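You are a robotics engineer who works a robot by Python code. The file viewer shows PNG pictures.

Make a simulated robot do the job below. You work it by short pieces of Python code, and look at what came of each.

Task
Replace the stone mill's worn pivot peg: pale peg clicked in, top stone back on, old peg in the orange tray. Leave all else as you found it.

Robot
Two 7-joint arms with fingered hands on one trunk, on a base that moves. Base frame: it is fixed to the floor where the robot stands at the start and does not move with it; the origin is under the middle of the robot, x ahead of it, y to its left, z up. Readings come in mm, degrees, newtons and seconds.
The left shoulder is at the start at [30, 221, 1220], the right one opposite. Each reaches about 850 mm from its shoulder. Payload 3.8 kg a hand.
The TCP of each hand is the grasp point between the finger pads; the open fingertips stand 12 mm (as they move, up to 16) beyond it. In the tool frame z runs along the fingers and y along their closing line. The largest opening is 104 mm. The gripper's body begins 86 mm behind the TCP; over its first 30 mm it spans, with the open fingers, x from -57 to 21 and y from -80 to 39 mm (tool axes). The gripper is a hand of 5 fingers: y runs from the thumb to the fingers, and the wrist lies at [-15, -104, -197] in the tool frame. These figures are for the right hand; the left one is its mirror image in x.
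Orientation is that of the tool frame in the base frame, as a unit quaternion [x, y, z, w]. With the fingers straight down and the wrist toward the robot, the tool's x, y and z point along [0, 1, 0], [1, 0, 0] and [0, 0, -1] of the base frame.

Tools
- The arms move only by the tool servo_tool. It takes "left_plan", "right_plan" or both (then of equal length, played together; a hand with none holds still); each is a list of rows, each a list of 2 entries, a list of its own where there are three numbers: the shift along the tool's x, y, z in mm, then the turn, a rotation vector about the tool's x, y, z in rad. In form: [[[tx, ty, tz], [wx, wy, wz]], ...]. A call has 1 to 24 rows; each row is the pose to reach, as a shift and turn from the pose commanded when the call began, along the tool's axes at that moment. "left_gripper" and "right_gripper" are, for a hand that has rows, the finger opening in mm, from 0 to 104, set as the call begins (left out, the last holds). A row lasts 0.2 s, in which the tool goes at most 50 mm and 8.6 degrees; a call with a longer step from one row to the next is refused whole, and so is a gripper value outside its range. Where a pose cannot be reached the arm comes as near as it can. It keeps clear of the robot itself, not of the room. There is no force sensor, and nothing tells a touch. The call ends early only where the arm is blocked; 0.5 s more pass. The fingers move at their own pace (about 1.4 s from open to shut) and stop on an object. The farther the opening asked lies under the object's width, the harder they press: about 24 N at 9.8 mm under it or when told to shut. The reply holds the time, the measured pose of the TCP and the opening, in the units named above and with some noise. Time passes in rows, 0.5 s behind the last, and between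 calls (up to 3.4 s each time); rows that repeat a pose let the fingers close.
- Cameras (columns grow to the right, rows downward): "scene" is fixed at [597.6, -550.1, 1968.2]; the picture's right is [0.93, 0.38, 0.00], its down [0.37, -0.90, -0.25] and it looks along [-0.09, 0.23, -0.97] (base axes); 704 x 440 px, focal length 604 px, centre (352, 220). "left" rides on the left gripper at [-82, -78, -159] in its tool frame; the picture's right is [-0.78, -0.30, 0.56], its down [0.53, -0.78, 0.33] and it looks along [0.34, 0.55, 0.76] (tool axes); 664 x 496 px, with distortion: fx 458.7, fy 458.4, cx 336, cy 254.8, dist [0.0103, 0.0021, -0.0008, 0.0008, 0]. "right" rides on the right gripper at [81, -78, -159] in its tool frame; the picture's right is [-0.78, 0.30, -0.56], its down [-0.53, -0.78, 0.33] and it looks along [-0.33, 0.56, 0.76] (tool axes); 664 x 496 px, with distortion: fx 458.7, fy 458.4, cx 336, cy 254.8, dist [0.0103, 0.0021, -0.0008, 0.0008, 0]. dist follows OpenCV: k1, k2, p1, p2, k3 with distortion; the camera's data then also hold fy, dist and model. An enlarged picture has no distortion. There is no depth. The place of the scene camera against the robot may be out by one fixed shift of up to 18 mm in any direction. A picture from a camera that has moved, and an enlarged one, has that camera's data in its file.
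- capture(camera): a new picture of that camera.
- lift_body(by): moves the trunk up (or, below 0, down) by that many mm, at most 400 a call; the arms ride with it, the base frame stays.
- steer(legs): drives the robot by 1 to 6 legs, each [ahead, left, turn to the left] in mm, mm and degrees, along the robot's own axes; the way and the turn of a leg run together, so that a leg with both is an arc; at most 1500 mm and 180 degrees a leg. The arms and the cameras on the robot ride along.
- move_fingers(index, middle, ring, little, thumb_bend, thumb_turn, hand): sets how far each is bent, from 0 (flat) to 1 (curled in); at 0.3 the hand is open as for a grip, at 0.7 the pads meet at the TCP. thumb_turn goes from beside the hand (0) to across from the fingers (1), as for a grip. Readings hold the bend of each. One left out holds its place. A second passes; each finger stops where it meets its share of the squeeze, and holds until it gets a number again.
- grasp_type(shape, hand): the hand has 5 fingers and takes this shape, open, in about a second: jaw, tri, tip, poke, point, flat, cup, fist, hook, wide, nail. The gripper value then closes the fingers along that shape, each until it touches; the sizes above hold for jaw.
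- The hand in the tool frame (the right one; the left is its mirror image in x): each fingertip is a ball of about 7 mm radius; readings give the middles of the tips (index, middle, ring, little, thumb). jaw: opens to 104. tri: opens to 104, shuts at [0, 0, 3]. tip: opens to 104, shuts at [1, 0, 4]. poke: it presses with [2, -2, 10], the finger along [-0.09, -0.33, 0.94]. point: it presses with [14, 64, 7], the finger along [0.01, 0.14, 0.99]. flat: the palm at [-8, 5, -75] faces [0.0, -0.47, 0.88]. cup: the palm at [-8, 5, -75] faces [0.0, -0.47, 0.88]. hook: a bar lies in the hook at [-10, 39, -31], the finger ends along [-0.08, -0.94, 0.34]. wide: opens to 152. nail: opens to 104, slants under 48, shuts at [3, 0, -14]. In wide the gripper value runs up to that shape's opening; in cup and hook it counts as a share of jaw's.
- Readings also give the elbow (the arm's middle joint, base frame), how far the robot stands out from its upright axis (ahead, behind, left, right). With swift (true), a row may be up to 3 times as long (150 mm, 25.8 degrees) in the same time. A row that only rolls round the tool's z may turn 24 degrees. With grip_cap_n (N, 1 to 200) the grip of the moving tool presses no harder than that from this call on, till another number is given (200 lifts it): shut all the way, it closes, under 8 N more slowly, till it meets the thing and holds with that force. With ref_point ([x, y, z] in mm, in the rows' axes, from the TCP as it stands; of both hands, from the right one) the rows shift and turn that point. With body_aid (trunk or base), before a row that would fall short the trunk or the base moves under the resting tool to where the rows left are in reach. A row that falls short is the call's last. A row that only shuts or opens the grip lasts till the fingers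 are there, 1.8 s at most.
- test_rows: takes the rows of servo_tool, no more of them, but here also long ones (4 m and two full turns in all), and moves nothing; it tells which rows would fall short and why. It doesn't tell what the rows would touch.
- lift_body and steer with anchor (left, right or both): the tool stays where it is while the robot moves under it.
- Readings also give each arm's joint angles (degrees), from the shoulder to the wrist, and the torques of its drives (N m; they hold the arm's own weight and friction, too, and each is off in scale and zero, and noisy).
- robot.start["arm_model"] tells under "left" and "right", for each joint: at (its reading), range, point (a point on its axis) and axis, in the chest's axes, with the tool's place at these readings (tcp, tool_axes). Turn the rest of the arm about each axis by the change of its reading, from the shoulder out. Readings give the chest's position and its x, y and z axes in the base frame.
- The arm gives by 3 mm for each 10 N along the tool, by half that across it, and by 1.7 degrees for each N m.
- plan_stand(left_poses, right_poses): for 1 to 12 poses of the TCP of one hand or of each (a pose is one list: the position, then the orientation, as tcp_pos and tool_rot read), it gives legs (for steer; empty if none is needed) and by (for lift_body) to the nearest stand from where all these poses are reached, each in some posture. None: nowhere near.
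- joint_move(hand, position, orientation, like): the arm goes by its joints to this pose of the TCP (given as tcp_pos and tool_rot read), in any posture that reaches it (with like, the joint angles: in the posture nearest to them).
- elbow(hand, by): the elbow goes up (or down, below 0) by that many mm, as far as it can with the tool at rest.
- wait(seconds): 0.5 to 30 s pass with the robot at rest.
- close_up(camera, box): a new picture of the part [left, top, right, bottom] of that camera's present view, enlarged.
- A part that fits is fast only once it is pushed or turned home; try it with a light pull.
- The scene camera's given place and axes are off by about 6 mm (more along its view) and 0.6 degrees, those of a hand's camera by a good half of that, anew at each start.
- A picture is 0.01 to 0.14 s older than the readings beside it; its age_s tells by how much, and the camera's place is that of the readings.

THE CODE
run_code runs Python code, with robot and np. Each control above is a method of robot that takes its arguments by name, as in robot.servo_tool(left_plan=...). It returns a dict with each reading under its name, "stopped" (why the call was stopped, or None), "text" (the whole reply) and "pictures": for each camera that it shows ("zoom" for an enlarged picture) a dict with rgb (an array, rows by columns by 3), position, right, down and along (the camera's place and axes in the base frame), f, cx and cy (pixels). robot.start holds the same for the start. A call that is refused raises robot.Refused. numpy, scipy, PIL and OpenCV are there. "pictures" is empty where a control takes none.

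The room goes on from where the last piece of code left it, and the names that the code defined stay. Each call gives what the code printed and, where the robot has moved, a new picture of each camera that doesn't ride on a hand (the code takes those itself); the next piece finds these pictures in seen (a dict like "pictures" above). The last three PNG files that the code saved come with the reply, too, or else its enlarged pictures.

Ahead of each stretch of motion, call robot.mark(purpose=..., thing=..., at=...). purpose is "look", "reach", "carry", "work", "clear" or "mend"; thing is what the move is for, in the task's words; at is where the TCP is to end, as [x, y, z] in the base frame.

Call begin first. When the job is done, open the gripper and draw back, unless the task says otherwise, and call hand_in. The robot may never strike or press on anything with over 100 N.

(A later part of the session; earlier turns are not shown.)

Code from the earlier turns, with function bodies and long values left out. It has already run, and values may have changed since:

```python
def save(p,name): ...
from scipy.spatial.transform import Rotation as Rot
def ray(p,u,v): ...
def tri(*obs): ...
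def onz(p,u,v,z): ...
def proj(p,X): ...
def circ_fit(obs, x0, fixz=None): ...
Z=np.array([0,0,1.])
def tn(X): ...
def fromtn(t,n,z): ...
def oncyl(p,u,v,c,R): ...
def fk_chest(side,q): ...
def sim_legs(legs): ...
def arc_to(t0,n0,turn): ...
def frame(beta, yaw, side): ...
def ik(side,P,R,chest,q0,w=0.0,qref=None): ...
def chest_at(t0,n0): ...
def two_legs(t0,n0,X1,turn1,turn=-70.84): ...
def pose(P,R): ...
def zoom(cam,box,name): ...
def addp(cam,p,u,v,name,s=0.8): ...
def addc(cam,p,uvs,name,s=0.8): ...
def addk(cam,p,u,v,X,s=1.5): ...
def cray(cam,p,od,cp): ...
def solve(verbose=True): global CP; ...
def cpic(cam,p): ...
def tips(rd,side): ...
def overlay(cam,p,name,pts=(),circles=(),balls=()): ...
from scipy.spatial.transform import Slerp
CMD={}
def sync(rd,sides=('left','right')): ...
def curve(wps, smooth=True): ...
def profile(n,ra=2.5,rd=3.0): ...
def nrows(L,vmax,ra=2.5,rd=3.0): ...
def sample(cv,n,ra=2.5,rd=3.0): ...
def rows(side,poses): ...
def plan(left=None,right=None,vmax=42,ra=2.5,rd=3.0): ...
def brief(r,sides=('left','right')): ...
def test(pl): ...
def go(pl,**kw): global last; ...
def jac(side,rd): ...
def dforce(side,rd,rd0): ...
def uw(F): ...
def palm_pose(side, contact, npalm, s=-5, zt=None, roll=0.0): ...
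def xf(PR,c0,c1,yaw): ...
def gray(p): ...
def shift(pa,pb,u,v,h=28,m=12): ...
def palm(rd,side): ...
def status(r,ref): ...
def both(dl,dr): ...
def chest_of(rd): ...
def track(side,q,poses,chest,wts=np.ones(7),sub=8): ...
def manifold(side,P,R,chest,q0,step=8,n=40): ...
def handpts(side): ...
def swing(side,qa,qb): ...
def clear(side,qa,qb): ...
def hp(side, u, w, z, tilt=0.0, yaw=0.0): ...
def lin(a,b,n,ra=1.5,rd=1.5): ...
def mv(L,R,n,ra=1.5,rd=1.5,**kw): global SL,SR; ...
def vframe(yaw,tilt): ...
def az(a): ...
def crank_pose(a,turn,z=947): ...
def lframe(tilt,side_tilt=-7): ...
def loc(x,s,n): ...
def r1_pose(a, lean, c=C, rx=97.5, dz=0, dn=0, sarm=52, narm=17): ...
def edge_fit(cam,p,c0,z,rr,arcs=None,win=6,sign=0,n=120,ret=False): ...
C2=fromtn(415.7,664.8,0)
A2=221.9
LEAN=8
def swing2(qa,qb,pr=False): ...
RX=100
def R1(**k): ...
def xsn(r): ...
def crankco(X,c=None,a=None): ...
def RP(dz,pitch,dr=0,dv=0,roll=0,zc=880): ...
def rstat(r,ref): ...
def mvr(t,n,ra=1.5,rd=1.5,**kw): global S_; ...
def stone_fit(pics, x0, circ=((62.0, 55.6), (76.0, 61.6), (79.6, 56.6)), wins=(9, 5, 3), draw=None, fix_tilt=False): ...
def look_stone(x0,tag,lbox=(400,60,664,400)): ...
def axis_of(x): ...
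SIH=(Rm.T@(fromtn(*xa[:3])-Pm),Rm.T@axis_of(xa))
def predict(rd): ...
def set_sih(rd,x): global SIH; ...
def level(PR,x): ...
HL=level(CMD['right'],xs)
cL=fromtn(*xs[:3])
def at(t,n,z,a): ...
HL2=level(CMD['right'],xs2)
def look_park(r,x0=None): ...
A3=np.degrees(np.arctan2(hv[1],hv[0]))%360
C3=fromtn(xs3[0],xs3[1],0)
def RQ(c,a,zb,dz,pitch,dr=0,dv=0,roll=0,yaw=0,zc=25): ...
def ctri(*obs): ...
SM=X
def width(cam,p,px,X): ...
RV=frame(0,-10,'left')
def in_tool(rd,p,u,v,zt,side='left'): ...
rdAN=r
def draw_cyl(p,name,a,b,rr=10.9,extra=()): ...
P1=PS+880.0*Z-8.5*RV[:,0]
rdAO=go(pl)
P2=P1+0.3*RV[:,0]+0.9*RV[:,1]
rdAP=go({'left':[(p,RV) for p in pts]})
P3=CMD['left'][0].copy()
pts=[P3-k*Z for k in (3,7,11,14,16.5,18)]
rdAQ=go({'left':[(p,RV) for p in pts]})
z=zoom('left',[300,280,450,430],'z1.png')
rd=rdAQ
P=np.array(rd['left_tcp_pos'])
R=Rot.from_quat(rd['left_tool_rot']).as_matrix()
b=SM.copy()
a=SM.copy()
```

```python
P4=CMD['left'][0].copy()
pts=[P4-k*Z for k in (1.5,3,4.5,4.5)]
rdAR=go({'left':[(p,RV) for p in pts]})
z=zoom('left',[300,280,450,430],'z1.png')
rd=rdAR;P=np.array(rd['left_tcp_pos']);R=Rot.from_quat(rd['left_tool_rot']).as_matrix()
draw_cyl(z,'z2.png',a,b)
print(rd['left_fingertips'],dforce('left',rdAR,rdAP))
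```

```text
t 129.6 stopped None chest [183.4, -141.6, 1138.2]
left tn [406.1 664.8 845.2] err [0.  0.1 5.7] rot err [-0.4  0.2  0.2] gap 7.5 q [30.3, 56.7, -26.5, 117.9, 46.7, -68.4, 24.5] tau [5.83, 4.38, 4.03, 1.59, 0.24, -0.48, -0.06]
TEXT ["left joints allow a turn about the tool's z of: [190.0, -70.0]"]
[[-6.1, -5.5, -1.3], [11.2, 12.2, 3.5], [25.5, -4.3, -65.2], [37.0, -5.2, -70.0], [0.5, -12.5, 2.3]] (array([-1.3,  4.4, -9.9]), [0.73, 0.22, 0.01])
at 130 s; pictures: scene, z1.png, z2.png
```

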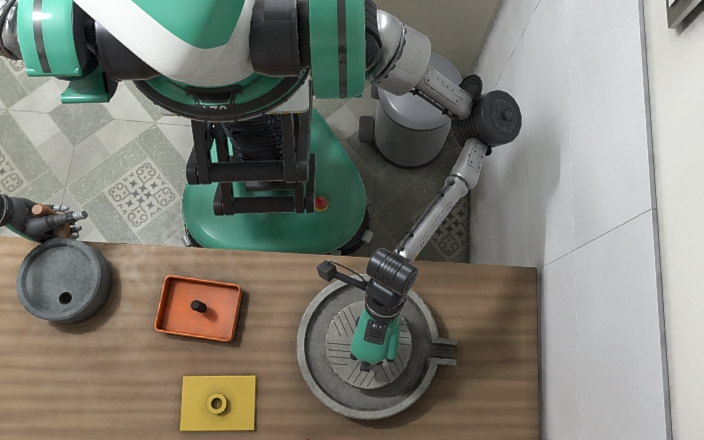

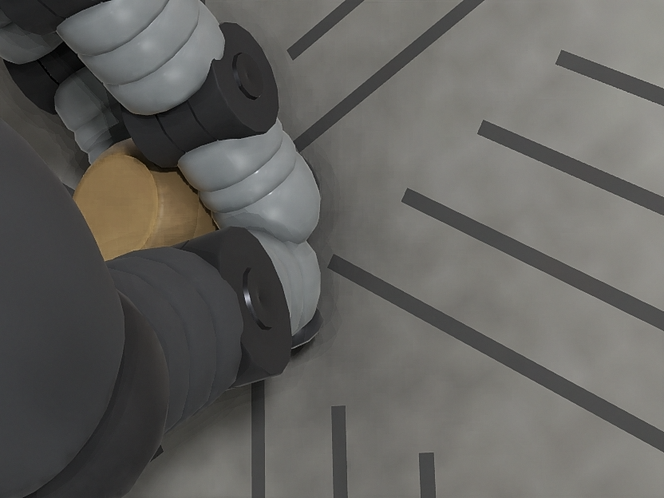

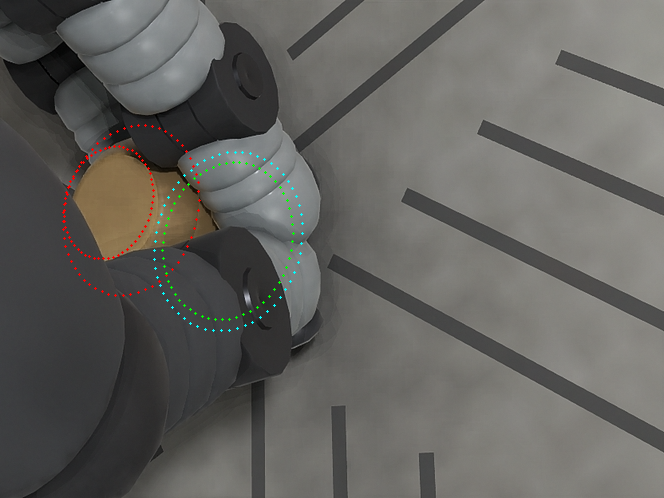

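```python
zAR=z
P5=CMD['left'][0].copy()
pts=[P5-k*Z for k in (2,4.5,7,8,8)]
rdAS=go({'left':[(p,RV) for p in pts]})
z=zoom('left',[300,280,450,430],'z1.png'); zAS=z
rd=rdAS;P=np.array(rd['left_tcp_pos']);R=Rot.from_quat(rd['left_tool_rot']).as_matrix()
draw_cyl(z,'z2.png',a,b)
print(rd['left_fingertips'],dforce('left',rdAS,rdAP))
```

```text
t 131.4 stopped None chest [181.3, -142.5, 1138.7]
left tn [402.3 663.4 840.2] err [-3.7 -1.3  8.7] rot err [-0.6 -0.   0.6] gap 8.1 q [30.0, 56.4, -26.9, 117.7, 46.5, -67.6, 24.2] tau [2.83, 7.16, 2.32, -2.43, -0.93, -1.92, -0.28]
TEXT ["left joints allow a turn about the tool's z of: [190.0, -70.0]"]
[[-4.9, -3.5, -1.3], [13.3, 13.1, 3.0], [25.5, -4.3, -65.2], [37.0, -5.2, -70.0], [2.2, -11.7, 2.1]] (array([  4.5,   5.4, -18.1]), [0.64, 0.38, 0.21])
at 131 s; pictures: scene, z1.png, z2.png
```

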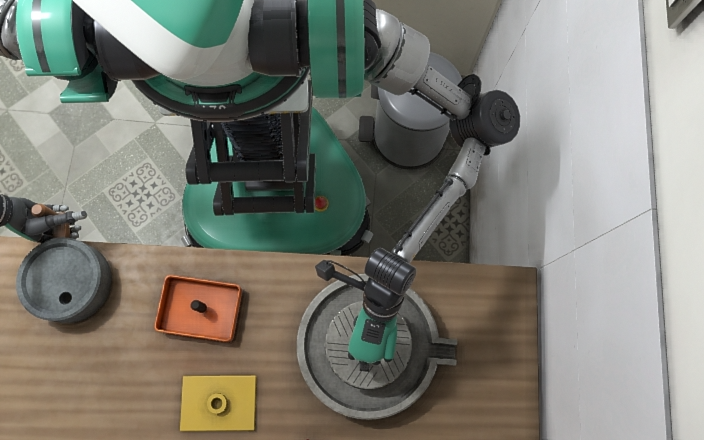

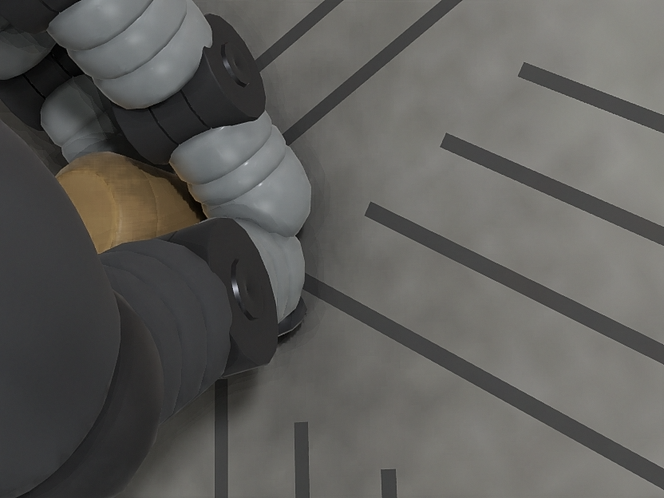

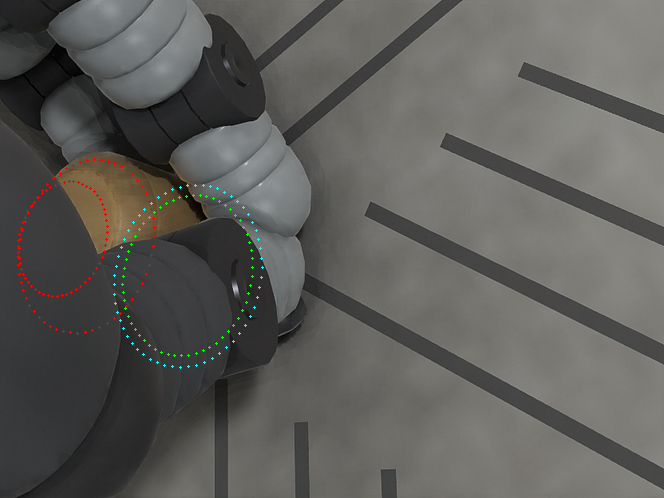

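```python
Pm=fromtn(403.6,664.2,0)
pts=[Pm+k*Z for k in (836,840,843,845,846)]
robot.mark(purpose='work',thing='pale peg (light pull)',at=[float(v) for v in pts[-1]])
rdAT=go({'left':[(p,RV) for p in pts]})
z=zoom('left',[300,280,450,430],'z1.png'); zAT=z
rd=rdAT
draw_cyl(z,'z2.png',a,b)
print(rd['left_fingertips'],dforce('left',rdAT,rdAP),dforce('left',rdAT,rdAO))
```

```text
t 133.1 stopped None chest [184.6, -145.2, 1139.1]
left tn [400.5 667.7 844.4] err [-3.1  3.5 -1.6] rot err [-0.3 -0.4  0.7] gap 2.6 q [31.0, 56.0, -26.9, 117.8, 47.0, -68.6, 24.3] tau [8.33, 9.39, 7.48, 2.1, -0.54, -2.34, -0.28]
TEXT ["left joints allow a turn about the tool's z of: [190.0, -70.0]"]
[[-7.3, -0.7, 0.8], [14.0, 10.3, 4.4], [25.5, -4.3, -65.2], [37.0, -5.2, -70.0], [2.0, 11.5, -6.4]] (array([ 7.5, -7.7,  2.1]), [0.69, 0.43, 0.23]) (array([  8.3, -14.8,   2.6]), [-0.14, 0.07, 0.24])
at 133 s; pictures: scene, z1.png, z2.png
```

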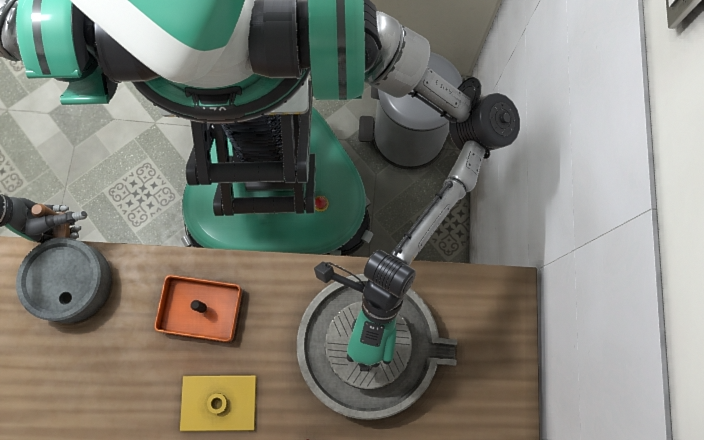

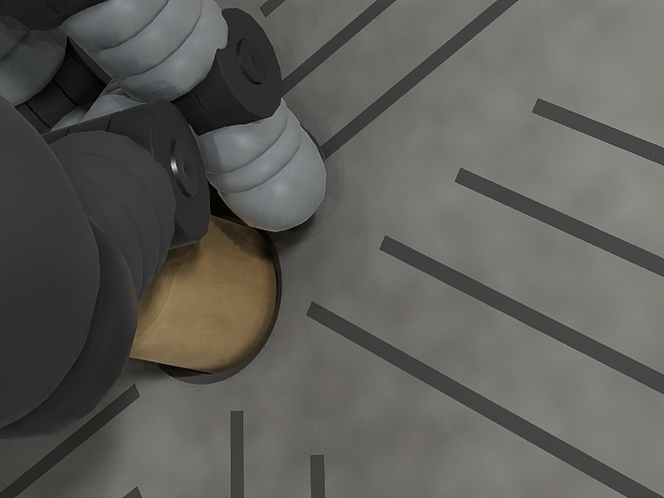

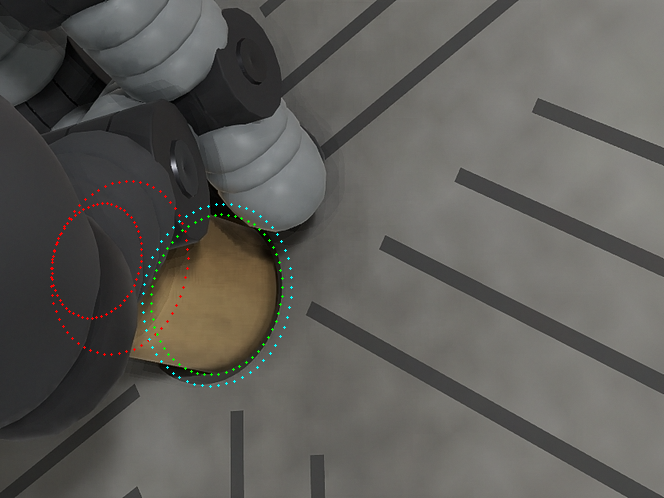

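```python
Pa=fromtn(395.5,666.8,846); 
PK=SM.copy(); PK[2]=0; PK=PK-RV@np.array([-2,-2,0.])
robot.mark(purpose='reach',thing='top of the pale peg',at=[float(v) for v in PK+876*Z])
pts=[Pa+3*RV[:,0],Pa,Pa+1*Z,Pa+6*Z,Pa+16*Z+1*RV[:,0],Pa+27*Z+6*RV[:,0],PK+881*Z-7*RV[:,0],PK+884*Z-2*RV[:,0],PK+884*Z]
rdAU=go({'left':[(p,RV) for p in pts]},left_gripper=50)
z=zoom('left',[300,280,450,430],'z1.png'); zAU=z
draw_cyl(z,'z2.png',a,b)
print(rdAU['left_fingertips'])
```

```text
t 135.7 stopped None chest [185.1, -142.7, 1139.3]
left tn [416.3 666.5 883. ] err [-0.2 -1.5 -1. ] rot err [-0.1 -0.1  0.1] gap 50.6 q [34.1, 58.0, -23.9, 118.5, 52.0, -72.9, 23.1] tau [10.58, 5.65, 7.88, 3.19, -0.34, 0.63, 0.02]
TEXT ["left joints allow a turn about the tool's z of: [190.0, -140.0]"]
[[-9.1, 31.2, 4.2], [9.6, 32.2, 3.9], [24.9, -7.1, -55.3], [35.9, -7.4, -61.6], [-0.2, -34.3, 2.3]]
at 136 s; pictures: scene, z1.png, z2.png
```

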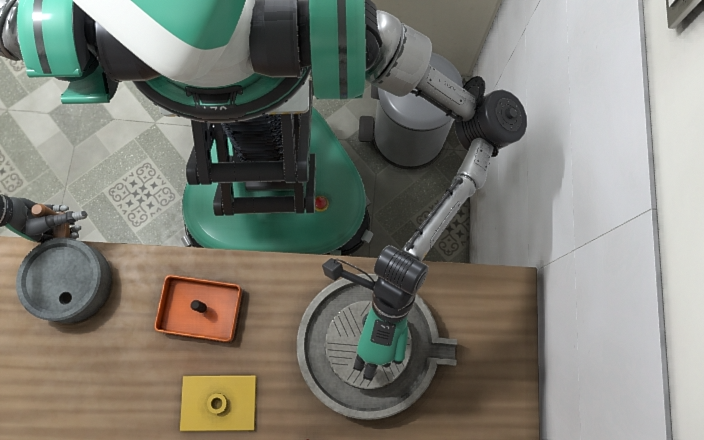

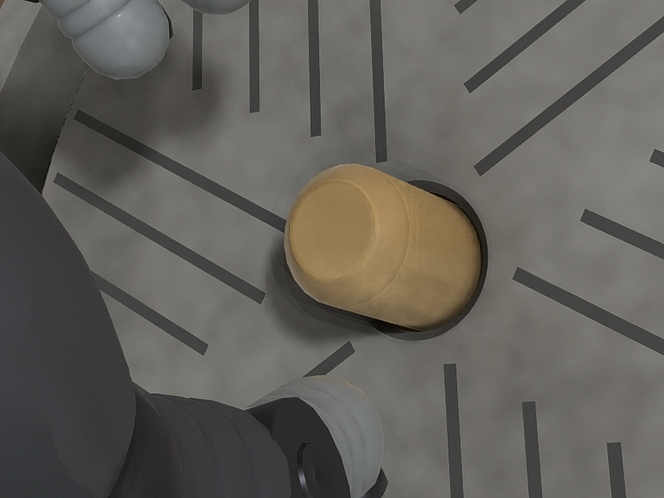

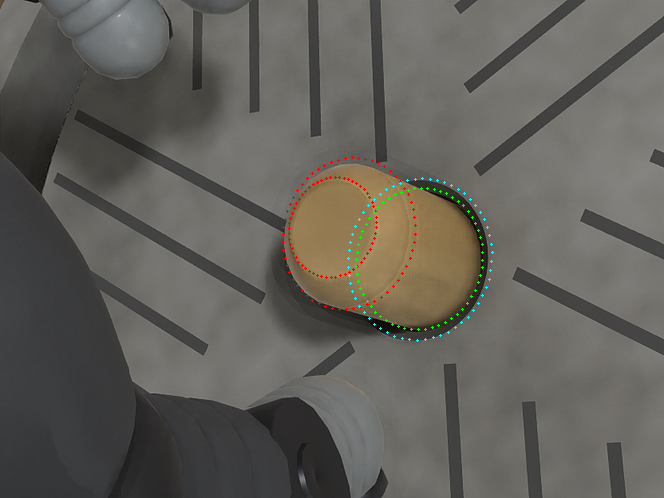

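```python
robot.mark(purpose='work',thing='pale peg (press home)',at=[float(v) for v in PK+867*Z])
r=robot.grasp_type(shape='poke',hand='left'); rdAV=r
print(r['left_fingertips'],r['left_bend'],tn(np.array(r['left_tcp_pos'])))
z=zoom('left',[300,280,450,430],'z1.png'); zAV=z
R=Rot.from_quat(r['left_tool_rot']).as_matrix()
print('tip',tn(np.array(r['left_tcp_pos'])+R@np.array(r['left_fingertips'][0])))
print('peg top in tool',in_tool(r,z,331,229,r['left_tcp_pos'][2]-857.2))
```

```text
[[-2.3, 6.3, 5.5], [8.8, -4.3, -45.0], [24.6, -6.8, -50.4], [38.4, -8.4, -55.1], [-9.9, 1.3, -39.3]] [0.68, 0.91, 0.92, 0.92, 1.0, 0.96] [416.2 666.3 883. ]
tip [412.8 672.2 877.5]
peg top in tool [-1.1 -0.9 25.8]
at 137 s; pictures: scene, z1.png
```

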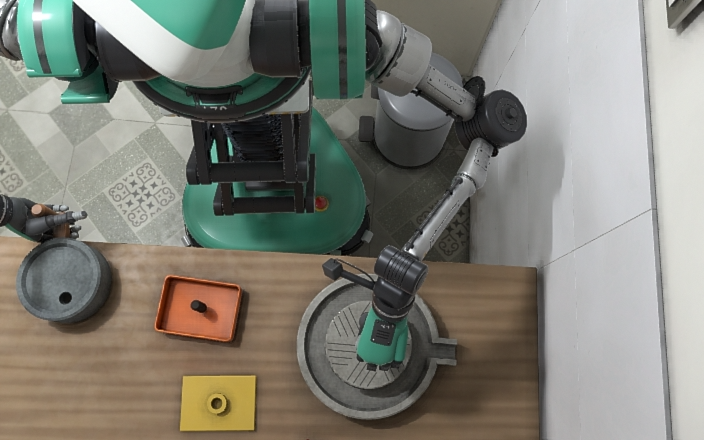

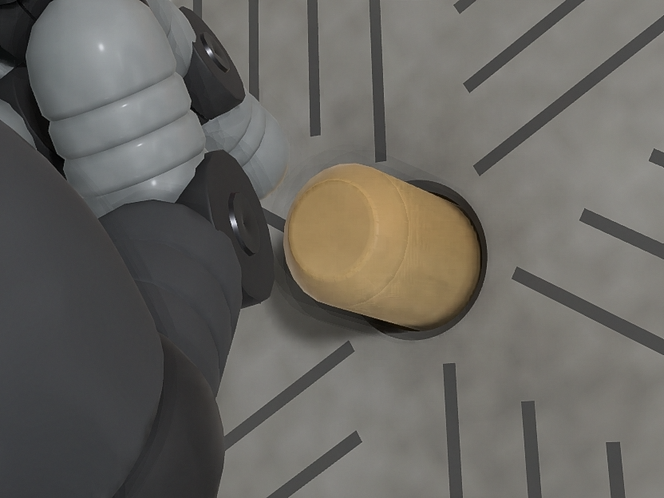

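```python
PK2=PK-3*RV[:,1]+1*RV[:,0]
pts=[PK+881*Z-1.5*RV[:,1],PK2+875*Z,PK2+870*Z,PK2+865*Z,PK2+860*Z,PK2+856*Z,PK2+853*Z,PK2+853*Z]
rdAW=go({'left':[(p,RV) for p in pts]})
z=zoom('left',[300,280,450,430],'z1.png'); zAW=z
draw_cyl(z,'z2.png',a,b)
r=rdAW;R=Rot.from_quat(r['left_tool_rot']).as_matrix()
print(r['left_fingertips'],dforce('left',rdAW,rdAU),'tip',tn(np.array(r['left_tcp_pos'])+R@np.array(r['left_fingertips'][0])))
```

```text
t 139.6 stopped None chest [184.0, -141.6, 1137.5]
left tn [418.7 668.1 864.3] err [ 0.7  2.9 11.3] rot err [-1.  -0.1  0.1] gap 0.1 q [31.1, 58.3, -24.1, 117.9, 50.1, -69.0, 23.0] tau [-0.67, 4.89, -1.33, -0.3, 0.74, -1.95, -0.17]
TEXT ["left joints allow a turn about the tool's z of: [190.0, -70.0]"]
[[-3.1, -4.4, 0.7], [8.8, -4.2, -46.5], [25.2, -7.2, -54.6], [36.5, -7.4, -61.1], [-6.2, -4.5, -40.6]] (array([ -0.5,  -4.9, -22.5]), [-0.48, -0.14, -0.01]) tip [416.4 663.2 863.5]
at 140 s; pictures: scene, z1.png, z2.png
```

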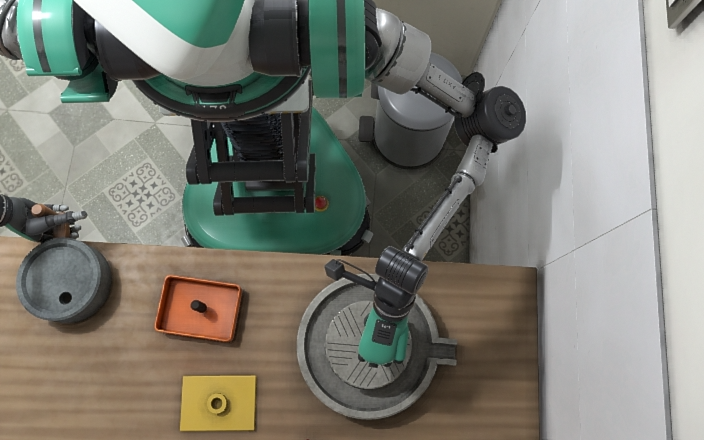

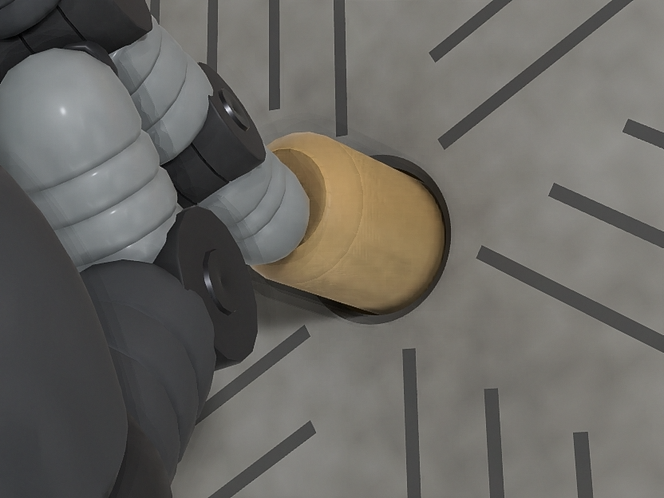

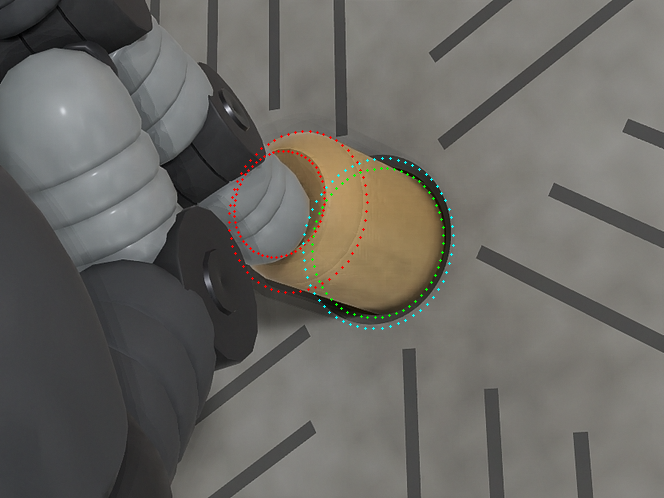

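```python
PK3=PK2+1.0*RV[:,1]
pts=[PK2+850*Z+0.5*RV[:,1],PK3+847*Z,PK3+846*Z]
rdAX=go({'left':[(p,RV) for p in pts]})
z=zoom('left',[300,280,450,430],'z1.png'); zAX=z
draw_cyl(z,'z2.png',a,b)
r=rdAX;R=Rot.from_quat(r['left_tool_rot']).as_matrix()
print(r['left_fingertips'],dforce('left',r,rdAU),'tip',tn(np.array(r['left_tcp_pos'])+R@np.array(r['left_fingertips'][0])))
```

```text
t 141.0 stopped None chest [182.8, -142.3, 1138.5]
left tn [418.8 668.6 864.8] err [ 1.   2.5 18.8] rot err [-1.5 -0.2  0.1] gap 0.1 q [31.0, 58.3, -24.0, 117.6, 50.2, -68.5, 22.8] tau [-5.52, 4.78, -4.71, -2.66, 0.57, -3.1, -0.41]
TEXT ["left joints allow a turn about the tool's z of: [190.0, -70.0]"]
[[-3.1, -4.4, 0.7], [8.8, -4.2, -46.5], [25.2, -7.2, -54.6], [36.5, -7.4, -61.1], [-5.6, -2.7, -40.9]] (array([  0.4,  -4.6, -32.8]), [-0.6, 0.03, 0.0]) tip [416.5 663.8 864. ]
at 141 s; pictures: scene, z1.png, z2.png
```

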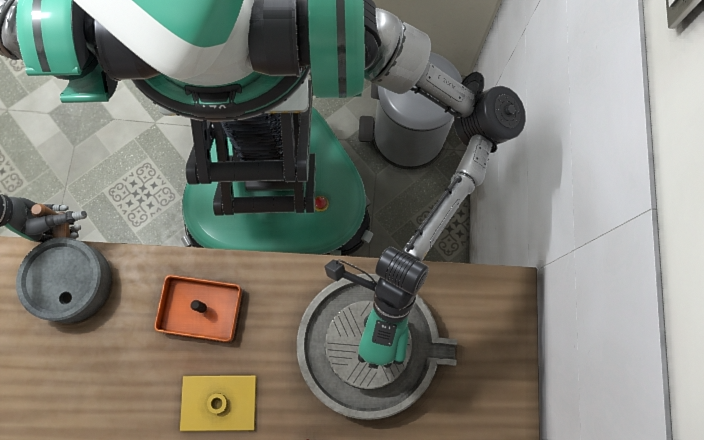

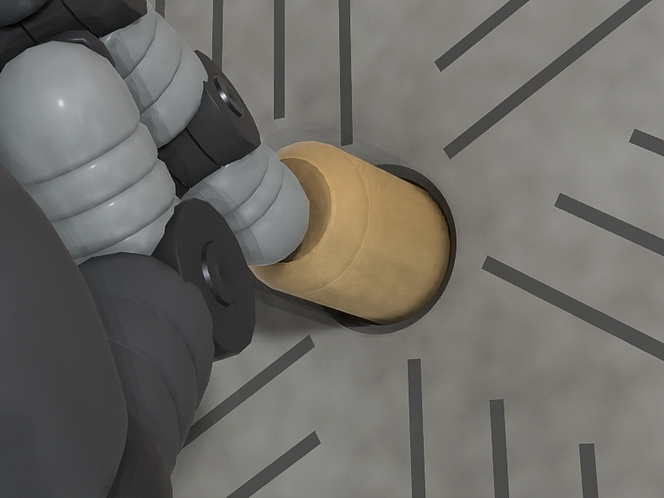

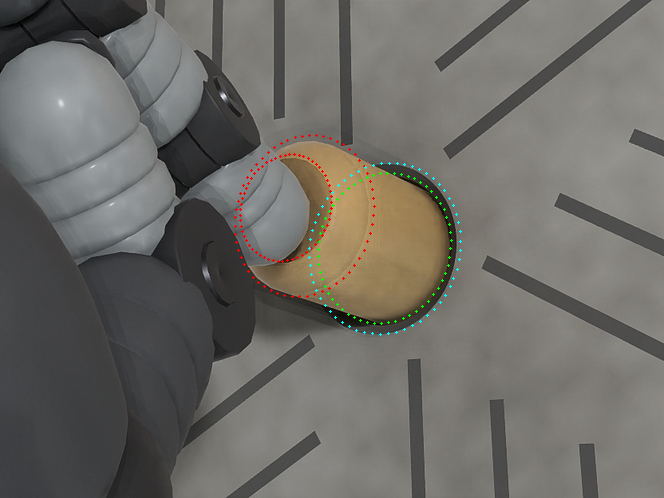

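```python
PG=SM.copy(); PG[2]=0; PG=PG+fromtn(0.2,1.0,0)-0.3*RV[:,0]
robot.mark(purpose='reach',thing='pale peg (light pull)',at=[float(v) for v in PG+848*Z])
pts=[PK3+854*Z,PK3+865*Z,0.5*(PK3+PG)+876*Z,PG+881*Z]
rdAY=go({'left':[(p,RV) for p in pts]})
r=robot.grasp_type(shape='tri',hand='left'); print(r['left_fingertips'])
pts=[PG+k*Z for k in (878,870,860,852,848)]
rdAZ=go({'left':[(p,RV) for p in pts]},left_gripper=34)
z=zoom('left',[300,280,450,430],'z1.png'); zAZ=z
draw_cyl(z,'z2.png',a,b)
print(rdAZ['left_fingertips'])
```

```text
t 142.5 stopped None chest [185.4, -142.8, 1138.5]
left tn [415.  667.  881.2] err [0.2 0.4 0.2] rot err [-0.1 -0.1  0.1] gap 0.1 q [33.9, 58.1, -24.0, 118.7, 51.8, -72.8, 23.3] tau [10.51, 4.71, 7.86, 3.32, -0.32, 0.68, -0.08]
TEXT ["left joints allow a turn about the tool's z of: [190.0, -140.0]"]
[[-7.9, 55.4, 4.2], [8.4, 51.5, 4.2], [25.2, -7.2, -54.6], [37.5, -8.2, -62.4], [0.0, -56.8, 3.2]]
t 145.3 stopped None chest [185.5, -142.7, 1138.5]
left tn [415.  666.8 849. ] err [0.2 0.2 1. ] rot err [ 0.  -0.1  0.1] gap 32.4 q [30.2, 57.6, -25.4, 117.3, 48.6, -68.3, 23.2] tau [11.01, 5.78, 8.22, 3.69, -0.3, 0.61, -0.04]
TEXT ["left joints allow a turn about the tool's z of: [190.0, -70.0]"]
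[[-8.0, 21.4, 2.4], [9.3, 21.1, 2.5], [25.4, -6.6, -58.0], [37.7, -8.2, -63.4], [-0.4, -19.2, 2.3]]
at 145 s; pictures: scene, z1.png, z2.png
```

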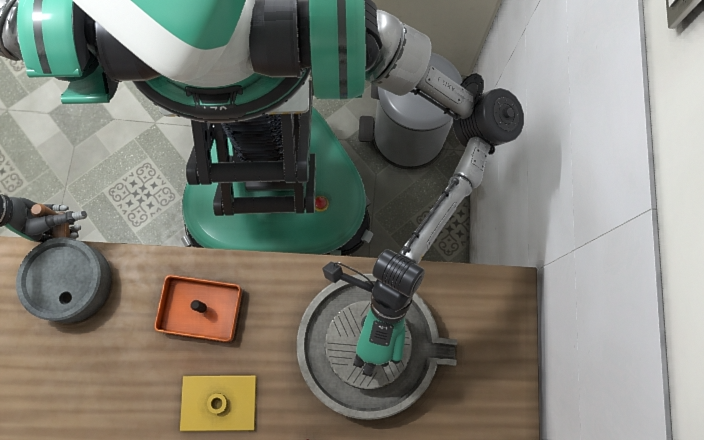

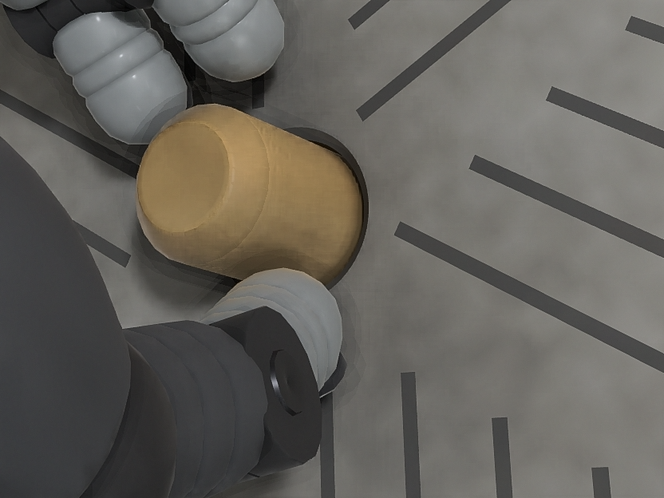

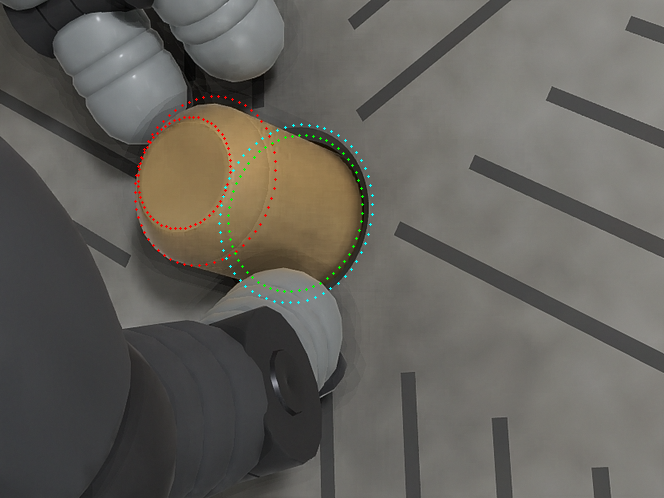

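```python
robot.mark(purpose='work',thing='pale peg (light pull)',at=[float(v) for v in PG+855*Z])
r=go({'left':[CMD['left']]},left_gripper=0,grip_cap_n=3); rdBA=r
print(r['left_fingertips'])
z=zoom('left',[300,280,450,430],'z1.png'); zBA=z
if r['left_finger_gap']<24:
    rdBB=go({'left':[(PG+k*Z,RV) for k in (849.5,851.5,853.5,855)]})
    z=zoom('left',[300,280,450,430],'z3.png'); zBB=z
    draw_cyl(z,'z2.png',a,b)
    print(rdBB['left_fingertips'],dforce('left',rdBB,rdBA),dforce('left',rdBB,rdAY))
```

```text
t 146.8 stopped None chest [185.5, -142.8, 1138.5]
left tn [414.8 666.8 849.2] err [-0.   0.2  1.2] rot err [-0.1 -0.1  0.1] gap 12.4 q [30.3, 57.6, -25.4, 117.3, 48.7, -68.4, 23.2] tau [10.32, 5.91, 8.03, 3.52, -0.38, 0.53, -0.07]
TEXT ["left joints allow a turn about the tool's z of: [190.0, -70.0]"]
[[-9.0, 13.5, 3.7], [8.9, 14.8, 3.9], [24.3, -6.6, -59.5], [36.0, -8.8, -64.4], [-0.7, -16.1, 2.7]]
t 148.4 stopped None chest [185.6, -142.9, 1138.5]
left tn [414.8 664.3 853.6] err [ 0.  -2.3 -1.4] rot err [-0.1 -0.1  0.1] gap 13.0 q [30.8, 57.7, -25.1, 117.7, 49.2, -69.2, 23.3] tau [11.66, 4.99, 8.96, 4.22, -0.39, 0.71, 0.03]
TEXT ["left joints allow a turn about the tool's z of: [190.0, -70.0]"]
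[[-9.0, 13.5, 3.7], [8.9, 14.8, 3.9], [25.3, -6.3, -59.7], [36.8, -7.3, -66.1], [-0.7, -16.1, 2.7]] (array([-2.8,  3. ,  3.1]), [0.74, 0.54, 0.24]) (array([-0.3, -2.3,  3.6]), [-0.17, 0.17, 0.25])
at 148 s; pictures: scene, z1.png, z3.png, z2.png
```

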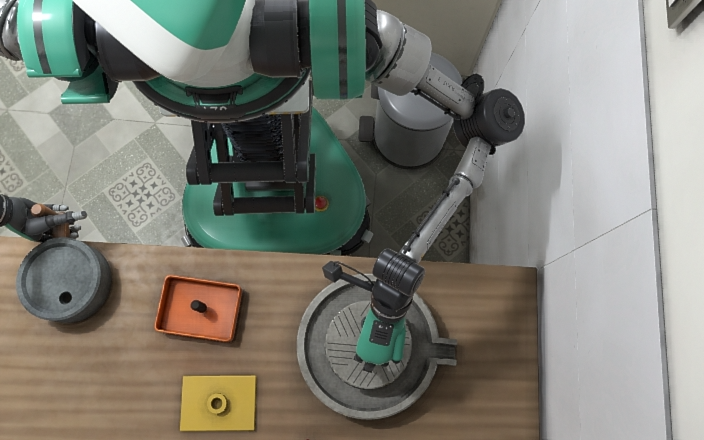

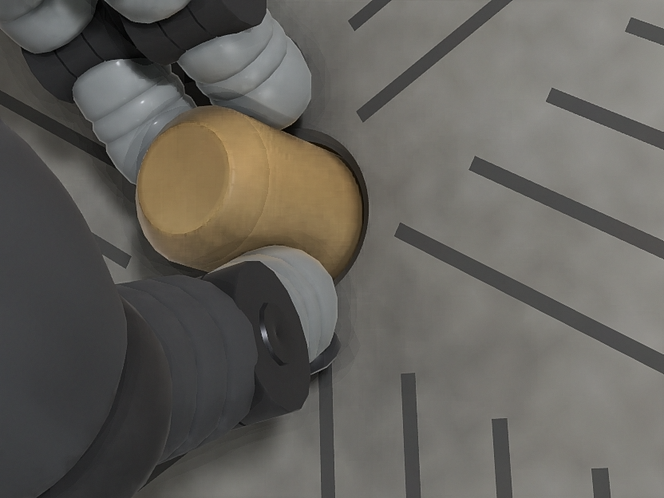

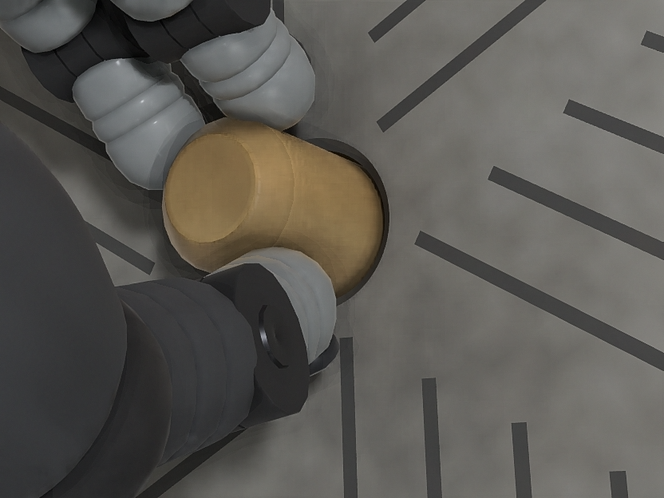

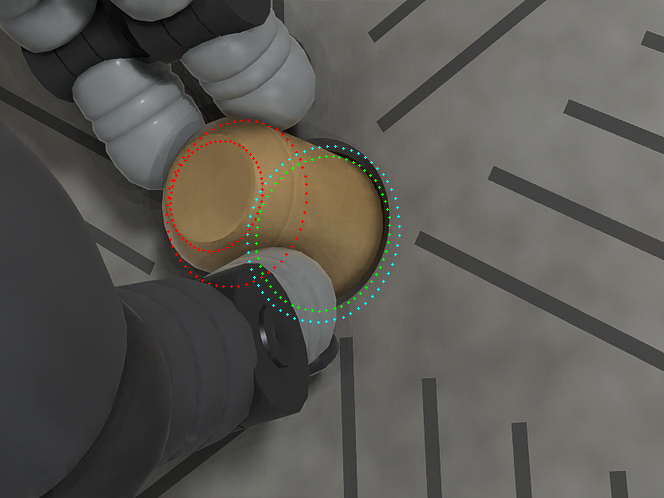

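```python
def hookstate(r,c,a,zb):
    R=Rot.from_quat(r['right_tool_rot']).as_matrix(); P=np.array(r['right_tcp_pos']); R0=r1_pose(a,LEAN,c=c,rx=RX)[1]
    rv=np.degrees(Rot.from_matrix(R@R0.T).as_rotvec()); h=crankco(P+R@loc(0,52,17),c*[1,1,0],a); h[2]-=zb
    return h,np.round([rv@np.cross(Z,az(a)),rv@az(a),rv[2]],1)
def as_rd(PR): return {'right_tcp_pos':PR[0],'right_tool_rot':Rot.from_matrix(PR[1]).as_quat()}
for k in ['rdT','rdU','rdV','rdW','rdX','rdY','rdZ','rdAA','rdAB','rdAC','rdAD','rdAE','rdAF','rdAG','rdAH','rdAI','rdAN','rdBB']:
    r=globals()[k]; P=tn(np.array(r['right_tcp_pos']))
    st=(C2,A2,832) if P[0]>150 else (C3,A3,761)
    print(k,r['time_s'],P,*hookstate(r,*st),r['right_joint torques'],r['right_bend'])
print('CMD',hookstate(as_rd(CMD['right']),C3,A3,761))
print('HL2',hookstate(as_rd(HL2),C3,A3,804))
print('HL',hookstate(as_rd(HL),cL,A2,cL[2]),tn(cL))
print(SIH,predict(rdBB))
print(robot.start['arm_model']['right'].keys() if isinstance(robot.start['arm_model']['right'],dict) else '')
print(rdBB['right_joint angles'],rdBB['text'])
```

```text
rdT 62.3 [390.9 594.3 960.8] [ 76.2 -18.7 128.4] [ 86.7  32.  -32.9] [15.15, -12.45, 10.38, 9.94, -3.05, -0.92, -0.1] [0.98, 0.97, 0.95, 0.84, 0.82, 0.13]
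rdU 65.3 [390.8 591.7 958. ] [ 77.4 -16.9 127.5] [ 86.4  33.  -30.7] [3.45, -2.88, -1.62, 2.47, 1.82, -0.32, -0.05] [1.0, 1.0, 0.96, 0.84, 0.82, 0.13]
rdV 68.8 [ 191.6  641.3 1044.7] [ 193.1 -186.8  212.9] [ 85.8  32.4 -32.1] [11.58, -1.24, 7.14, 3.0, -0.91, -0.24, -0.28] [0.59, 0.53, 0.58, 0.68, 0.75, 0.13]
rdW 77.0 [ 338.4  604.7 1010. ] [ 97.8 -54.8 149.8] [-0.  -0.2 -0.1] [16.4, 0.69, 7.11, -0.1, 0.51, -0.35, -0.09] [0.59, 0.53, 0.58, 0.68, 0.35, 0.71]
rdX 79.1 [343.4 595.9 870.3] [ 99.8 -45.   10.1] [ 0.  -0.2 -0. ] [16.1, -1.11, 6.93, 0.45, 0.51, -0.18, -0.08] [0.59, 0.53, 0.58, 0.68, 0.36, 0.95]
rdY 81.0 [374.1 561.1 880.9] [100.3   1.4  20.7] [-0.  -0.2 -0.1] [15.85, -1.09, 8.41, 0.85, 0.91, -0.41, -0.16] [0.59, 0.53, 0.58, 0.68, 0.36, 0.95]
rdZ 82.7 [374.3 563.4 892.9] [96.4  0.6 31.5] [ 3.4 -1.7  0.4] [24.98, -3.08, 19.38, 4.33, 3.36, -1.32, -1.27] [0.52, 0.52, 0.55, 0.68, 0.36, 0.93]
rdAA 84.4 [376.4 561.8 901.6] [93.5  3.5 40. ] [ 9.  -2.3  0.1] [29.45, -1.64, 23.36, 4.76, 2.22, -3.33, -1.92] [0.5, 0.52, 0.56, 0.68, 0.37, 0.9]
rdAB 87.5 [377.6 561.2 970.4] [ 91.9   3.3 111.6] [11.1  0.8  0.3] [28.86, 1.34, 22.67, -1.3, 0.43, -5.09, -1.71] [0.51, 0.52, 0.56, 0.68, 0.37, 0.91]
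rdAC 92.7 [-154.1  475.1  862.6] [90.1  3.3 71.1] [ 9.7 -3.6  1.1] [10.33, 0.31, 15.95, 6.25, 3.57, -2.58, -1.89] [0.49, 0.51, 0.55, 0.68, 0.33, 0.94]
rdAD 94.6 [-150.6  475.3  815.7] [89.3  3.7 29.3] [9.5 2.5 1.6] [9.76, 0.31, 13.59, 6.16, 1.8, -3.02, -1.53] [0.5, 0.52, 0.56, 0.68, 0.35, 0.94]
rdAE 96.7 [-152.9  474.1  813.9] [93.8  2.  26.4] [4.3 1.7 1.1] [4.89, 1.9, 9.01, 1.87, 0.82, -0.71, -0.62] [0.54, 0.52, 0.56, 0.68, 0.34, 0.98]
rdAF 101.1 [-152.9  474.   814.2] [94.   2.1 26.7] [4.3 1.7 0.9] [4.74, 1.16, 9.04, 1.39, 0.68, -0.83, -0.54] [0.54, 0.52, 0.56, 0.68, 0.34, 0.98]
rdAG 102.8 [-152.9  474.   814.2] [94.   2.1 26.6] [4.4 1.6 1. ] [4.78, 0.99, 8.91, 1.63, 0.64, -0.83, -0.51] [0.54, 0.52, 0.56, 0.68, 0.34, 0.98]
rdAH 104.6 [-152.9  474.   814.2] [94.   2.1 26.6] [4.4 1.6 1. ] [4.91, 1.19, 9.14, 1.86, 0.78, -0.83, -0.55] [0.54, 0.52, 0.56, 0.68, 0.34, 0.98]
rdAI 106.3 [-153.   473.9  814.2] [94.   2.1 26.6] [4.4 1.6 1. ] [4.76, 1.07, 8.75, 1.89, 0.68, -0.89, -0.51] [0.54, 0.52, 0.56, 0.68, 0.34, 0.98]
rdAN 122.6 [-153.   473.9  814.1] [94.2  1.9 26.6] [4.3 1.6 0.9] [4.85, 1.64, 8.99, 1.69, 0.75, -0.85, -0.57] [0.54, 0.52, 0.56, 0.68, 0.34, 0.98]
rdBB 148.4 [-155.5  474.   813. ] [94.5 -0.5 25.5] [3.9 1.7 1.2] [3.7, 0.82, 7.76, 2.19, 0.69, -0.51, -0.51] [0.54, 0.52, 0.56, 0.68, 0.34, 0.98]
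CMD (array([99. ,  0.5, 17. ]), array([ 0.5, -0. ,  0.8]))
HL2 (array([90.7,  4.4, 29.9]), array([8.9, 3.2, 1.7]))
HL (array([90.,  3., 29.]), array([ 9.8, -0.3, -0.2])) [413.2 665.8 918.6]
(array([ 82.1,  85.3, -29.3]), array([ 0.2, -0.9, -0.3])) [-192.3  572.   750.5    2.8    4.4]
dict_keys(['at', 'range', 'point', 'axis', 'slides', 'tcp', 'tool_axes'])
[95.1, 112.3, -115.2, 123.9, -71.0, 62.7, -100.4] time_s: 148.4
left_tcp_pos: [609.0, -492.4, 853.6]
left_tool_rot: [0.997, 0.078, -0.001, 0.001]
left_finger_gap: 13.0
left_shape: tri
left_bend: [0.65, 0.65, 0.98, 0.99, 0.64, 1.0]
left_fingertips: [[-9.0, 13.5, 3.7], [8.9, 14.8, 3.9], [25.3, -6.3, -59.7], [36.8, -7.3, -66.1], [-0.7, -16.1, 2.7]]
left_joint angles: [30.8, 57.7, -25.1, 117.7, 49.2, -69.2, 23.3]
left_joint torques: [11.66, 4.99, 8.96, 4.22, -0.39, 0.71, 0.03]
left_elbow: [656.2, -68.0, 985.6]
right_tcp_pos: [7.8, -498.8, 813.0]
right_tool_rot: [0.736, -0.38, 0.293, -0.478]
right_finger_gap: 81.5
right_shape: fingers
right_bend: [0.54, 0.52, 0.56, 0.68, 0.34, 0.98]
right_fingertips: [[6.5, 37.0, -15.8], [-10.7, 36.9, -10.6], [-28.4, 33.2, -15.6], [-46.8, 21.1, -30.8], [-1.1, -57.2, 1.7]]
right_joint angles: [95.1, 112.3, -115.2, 123.9, -71.0, 62.7, -100.4]
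right_joint torques: [3.7, 0.82, 7.76, 2.19, 0.69, -0.51, -0.51]
right_elbow: [-292.5, -306.8, 1125.0]
left joints allow a turn about the tool's z of: [190.0, -70.0]
trunk travel left (down, up): [-209.0, 248.0]
robot x, y, heading: [179.1, -127.5, -65.8]
stands out: [566.0, 379.0, 541.0, 565.0]
chest position: [185.6, -142.9, 1138.5]
chest axes: [[0.4053, -0.9005, -0.1576], [0.9119, 0.4104, 0.0001], [0.0646, -0.1437, 0.9875]]
at 148 s; pictures: none, as the robot has not moved
```

```python
LSB=(fromtn(575,621,996),frame(22,-3,'left'))
robot.mark(purpose='clear',thing='pale peg',at=[float(v) for v in LSB[0]])
Rm=Slerp([0,1],Rot.from_matrix([RV,LSB[1]]))
pl=plan(left=[(PG+885*Z,RV),(fromtn(450,657,945),Rm(0.35).as_matrix()),LSB],vmax=42,ra=3,rd=3)
pl['left']=[CMD['left']]+pl['left']
test(pl)
rdBC=go(pl,left_gripper=60,grip_cap_n=200)
z=zoom('left',[400,60,664,400],'z1.png'); zBC=z
overlay('left',z,'z1.png')
draw_cyl(z,'z2.png',a,b)
xp=look_park(rdBC,np.array([-183,578.6,761,0,0.]))
```

```text
10 rows: every row is in reach
left fingertips at the last pose, as now bent (base frame): [[741.0, -414.0, 995.0], [757.0, -410.0, 988.0], [789.0, -380.0, 1041.0], [802.0, -376.0, 1042.0], [741.0, -384.0, 992.0]]
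t 152.3 stopped None chest [185.5, -142.7, 1138.5]
left tn [575.8 621.1 994.1] err [ 0.8  0.1 -1.9] rot err [-0.   0.2  0.2] gap 61.7 q [13.3, 67.6, 20.2, 100.5, 91.4, -80.0, 4.9] tau [9.28, 11.28, 7.91, 3.11, 0.25, 0.71, 0.03]
TEXT ["left joints allow a turn about the tool's z of: [80.0, -170.0]"]
(array([-183.5,  578.3,  761.1,    0.9,   -0.5]), 281, 0.22)
at 152 s; pictures: scene, z2.png, o2.png, o3.png
```

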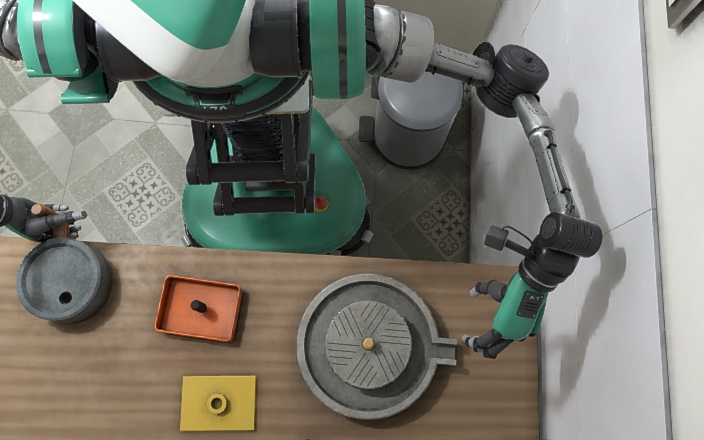

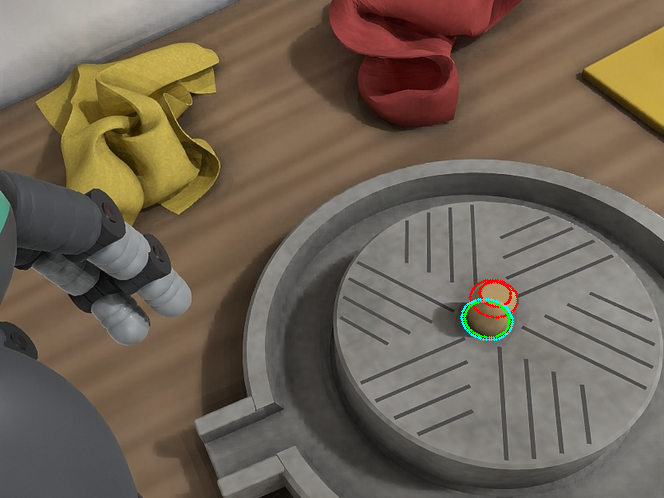

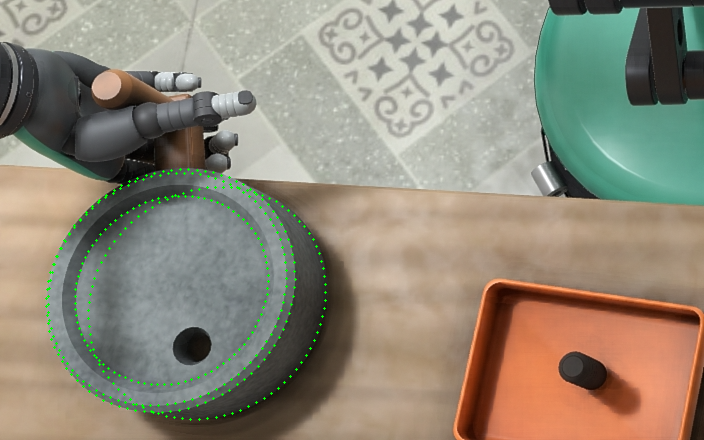

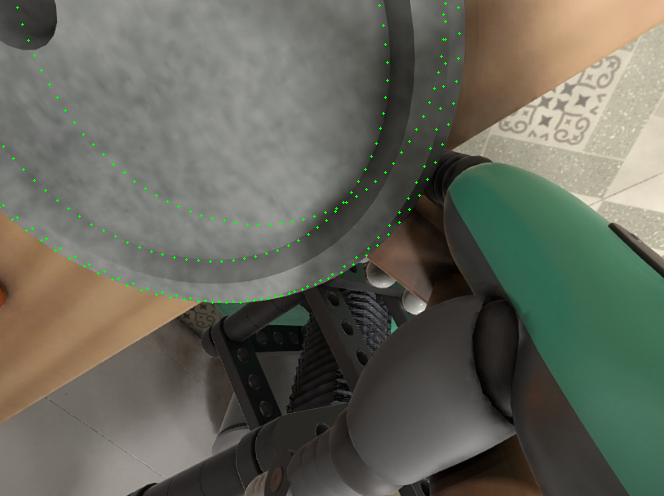

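```python
robot.mark(purpose='carry',thing='top stone',at=[float(v) for v in at(415,666,832,222)[0]])
w=[(HL2[0]-43*Z,HL2[1]),(HL2[0]-22*Z,HL2[1])]
c0=CMD['right']; sl=Slerp([0,1],Rot.from_matrix([c0[1],HL2[1]]))
ps=[(c0[0]*(1-k)+w[0][0]*k,sl(k).as_matrix()) for k in (0.15,0.4,0.7,0.95)]+[(w[0][0]+k*Z,HL2[1]) for k in (3.5,9,15,19,21)]
pl={'right':ps}; test(pl)
rdBD=go(pl)
print(hookstate(rdBD,C3,A3,782),rdBD['right_bend'],predict(rdBD))
xq=look_park(rdBD)
```

```text
9 rows: every row is in reach
right fingertips at the last pose, as now bent (base frame): [[-5.0, -522.0, 811.0], [-9.0, -505.0, 806.0], [-22.0, -491.0, 810.0], [-42.0, -479.0, 823.0], [29.0, -476.0, 888.0]]
t 154.9 stopped None chest [182.6, -145.3, 1138.3]
right tn [-150.7  474.9  840.9] err [-0.8  1.   4.1] rot err [0.5 0.  0.1] gap 77.7 q [95.2, 117.7, -111.1, 129.4, -71.8, 62.7, -100.8] tau [10.58, 0.15, 15.0, 5.59, 2.68, -3.08, -1.71]
TEXT ["right joints allow a turn about the tool's z of: [350.0, -60.0]"]
(array([89.9,  3.7, 33.5]), array([8.9, 2.6, 1.7])) [0.52, 0.52, 0.56, 0.68, 0.36, 0.96] [-186.4  578.4  787.1    2.6   -0.6]
(array([-180.8,  577.7,  789. ,    1.5,   -1.1]), 292, 0.22)
at 155 s; pictures: scene, o2.png, o3.png
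```

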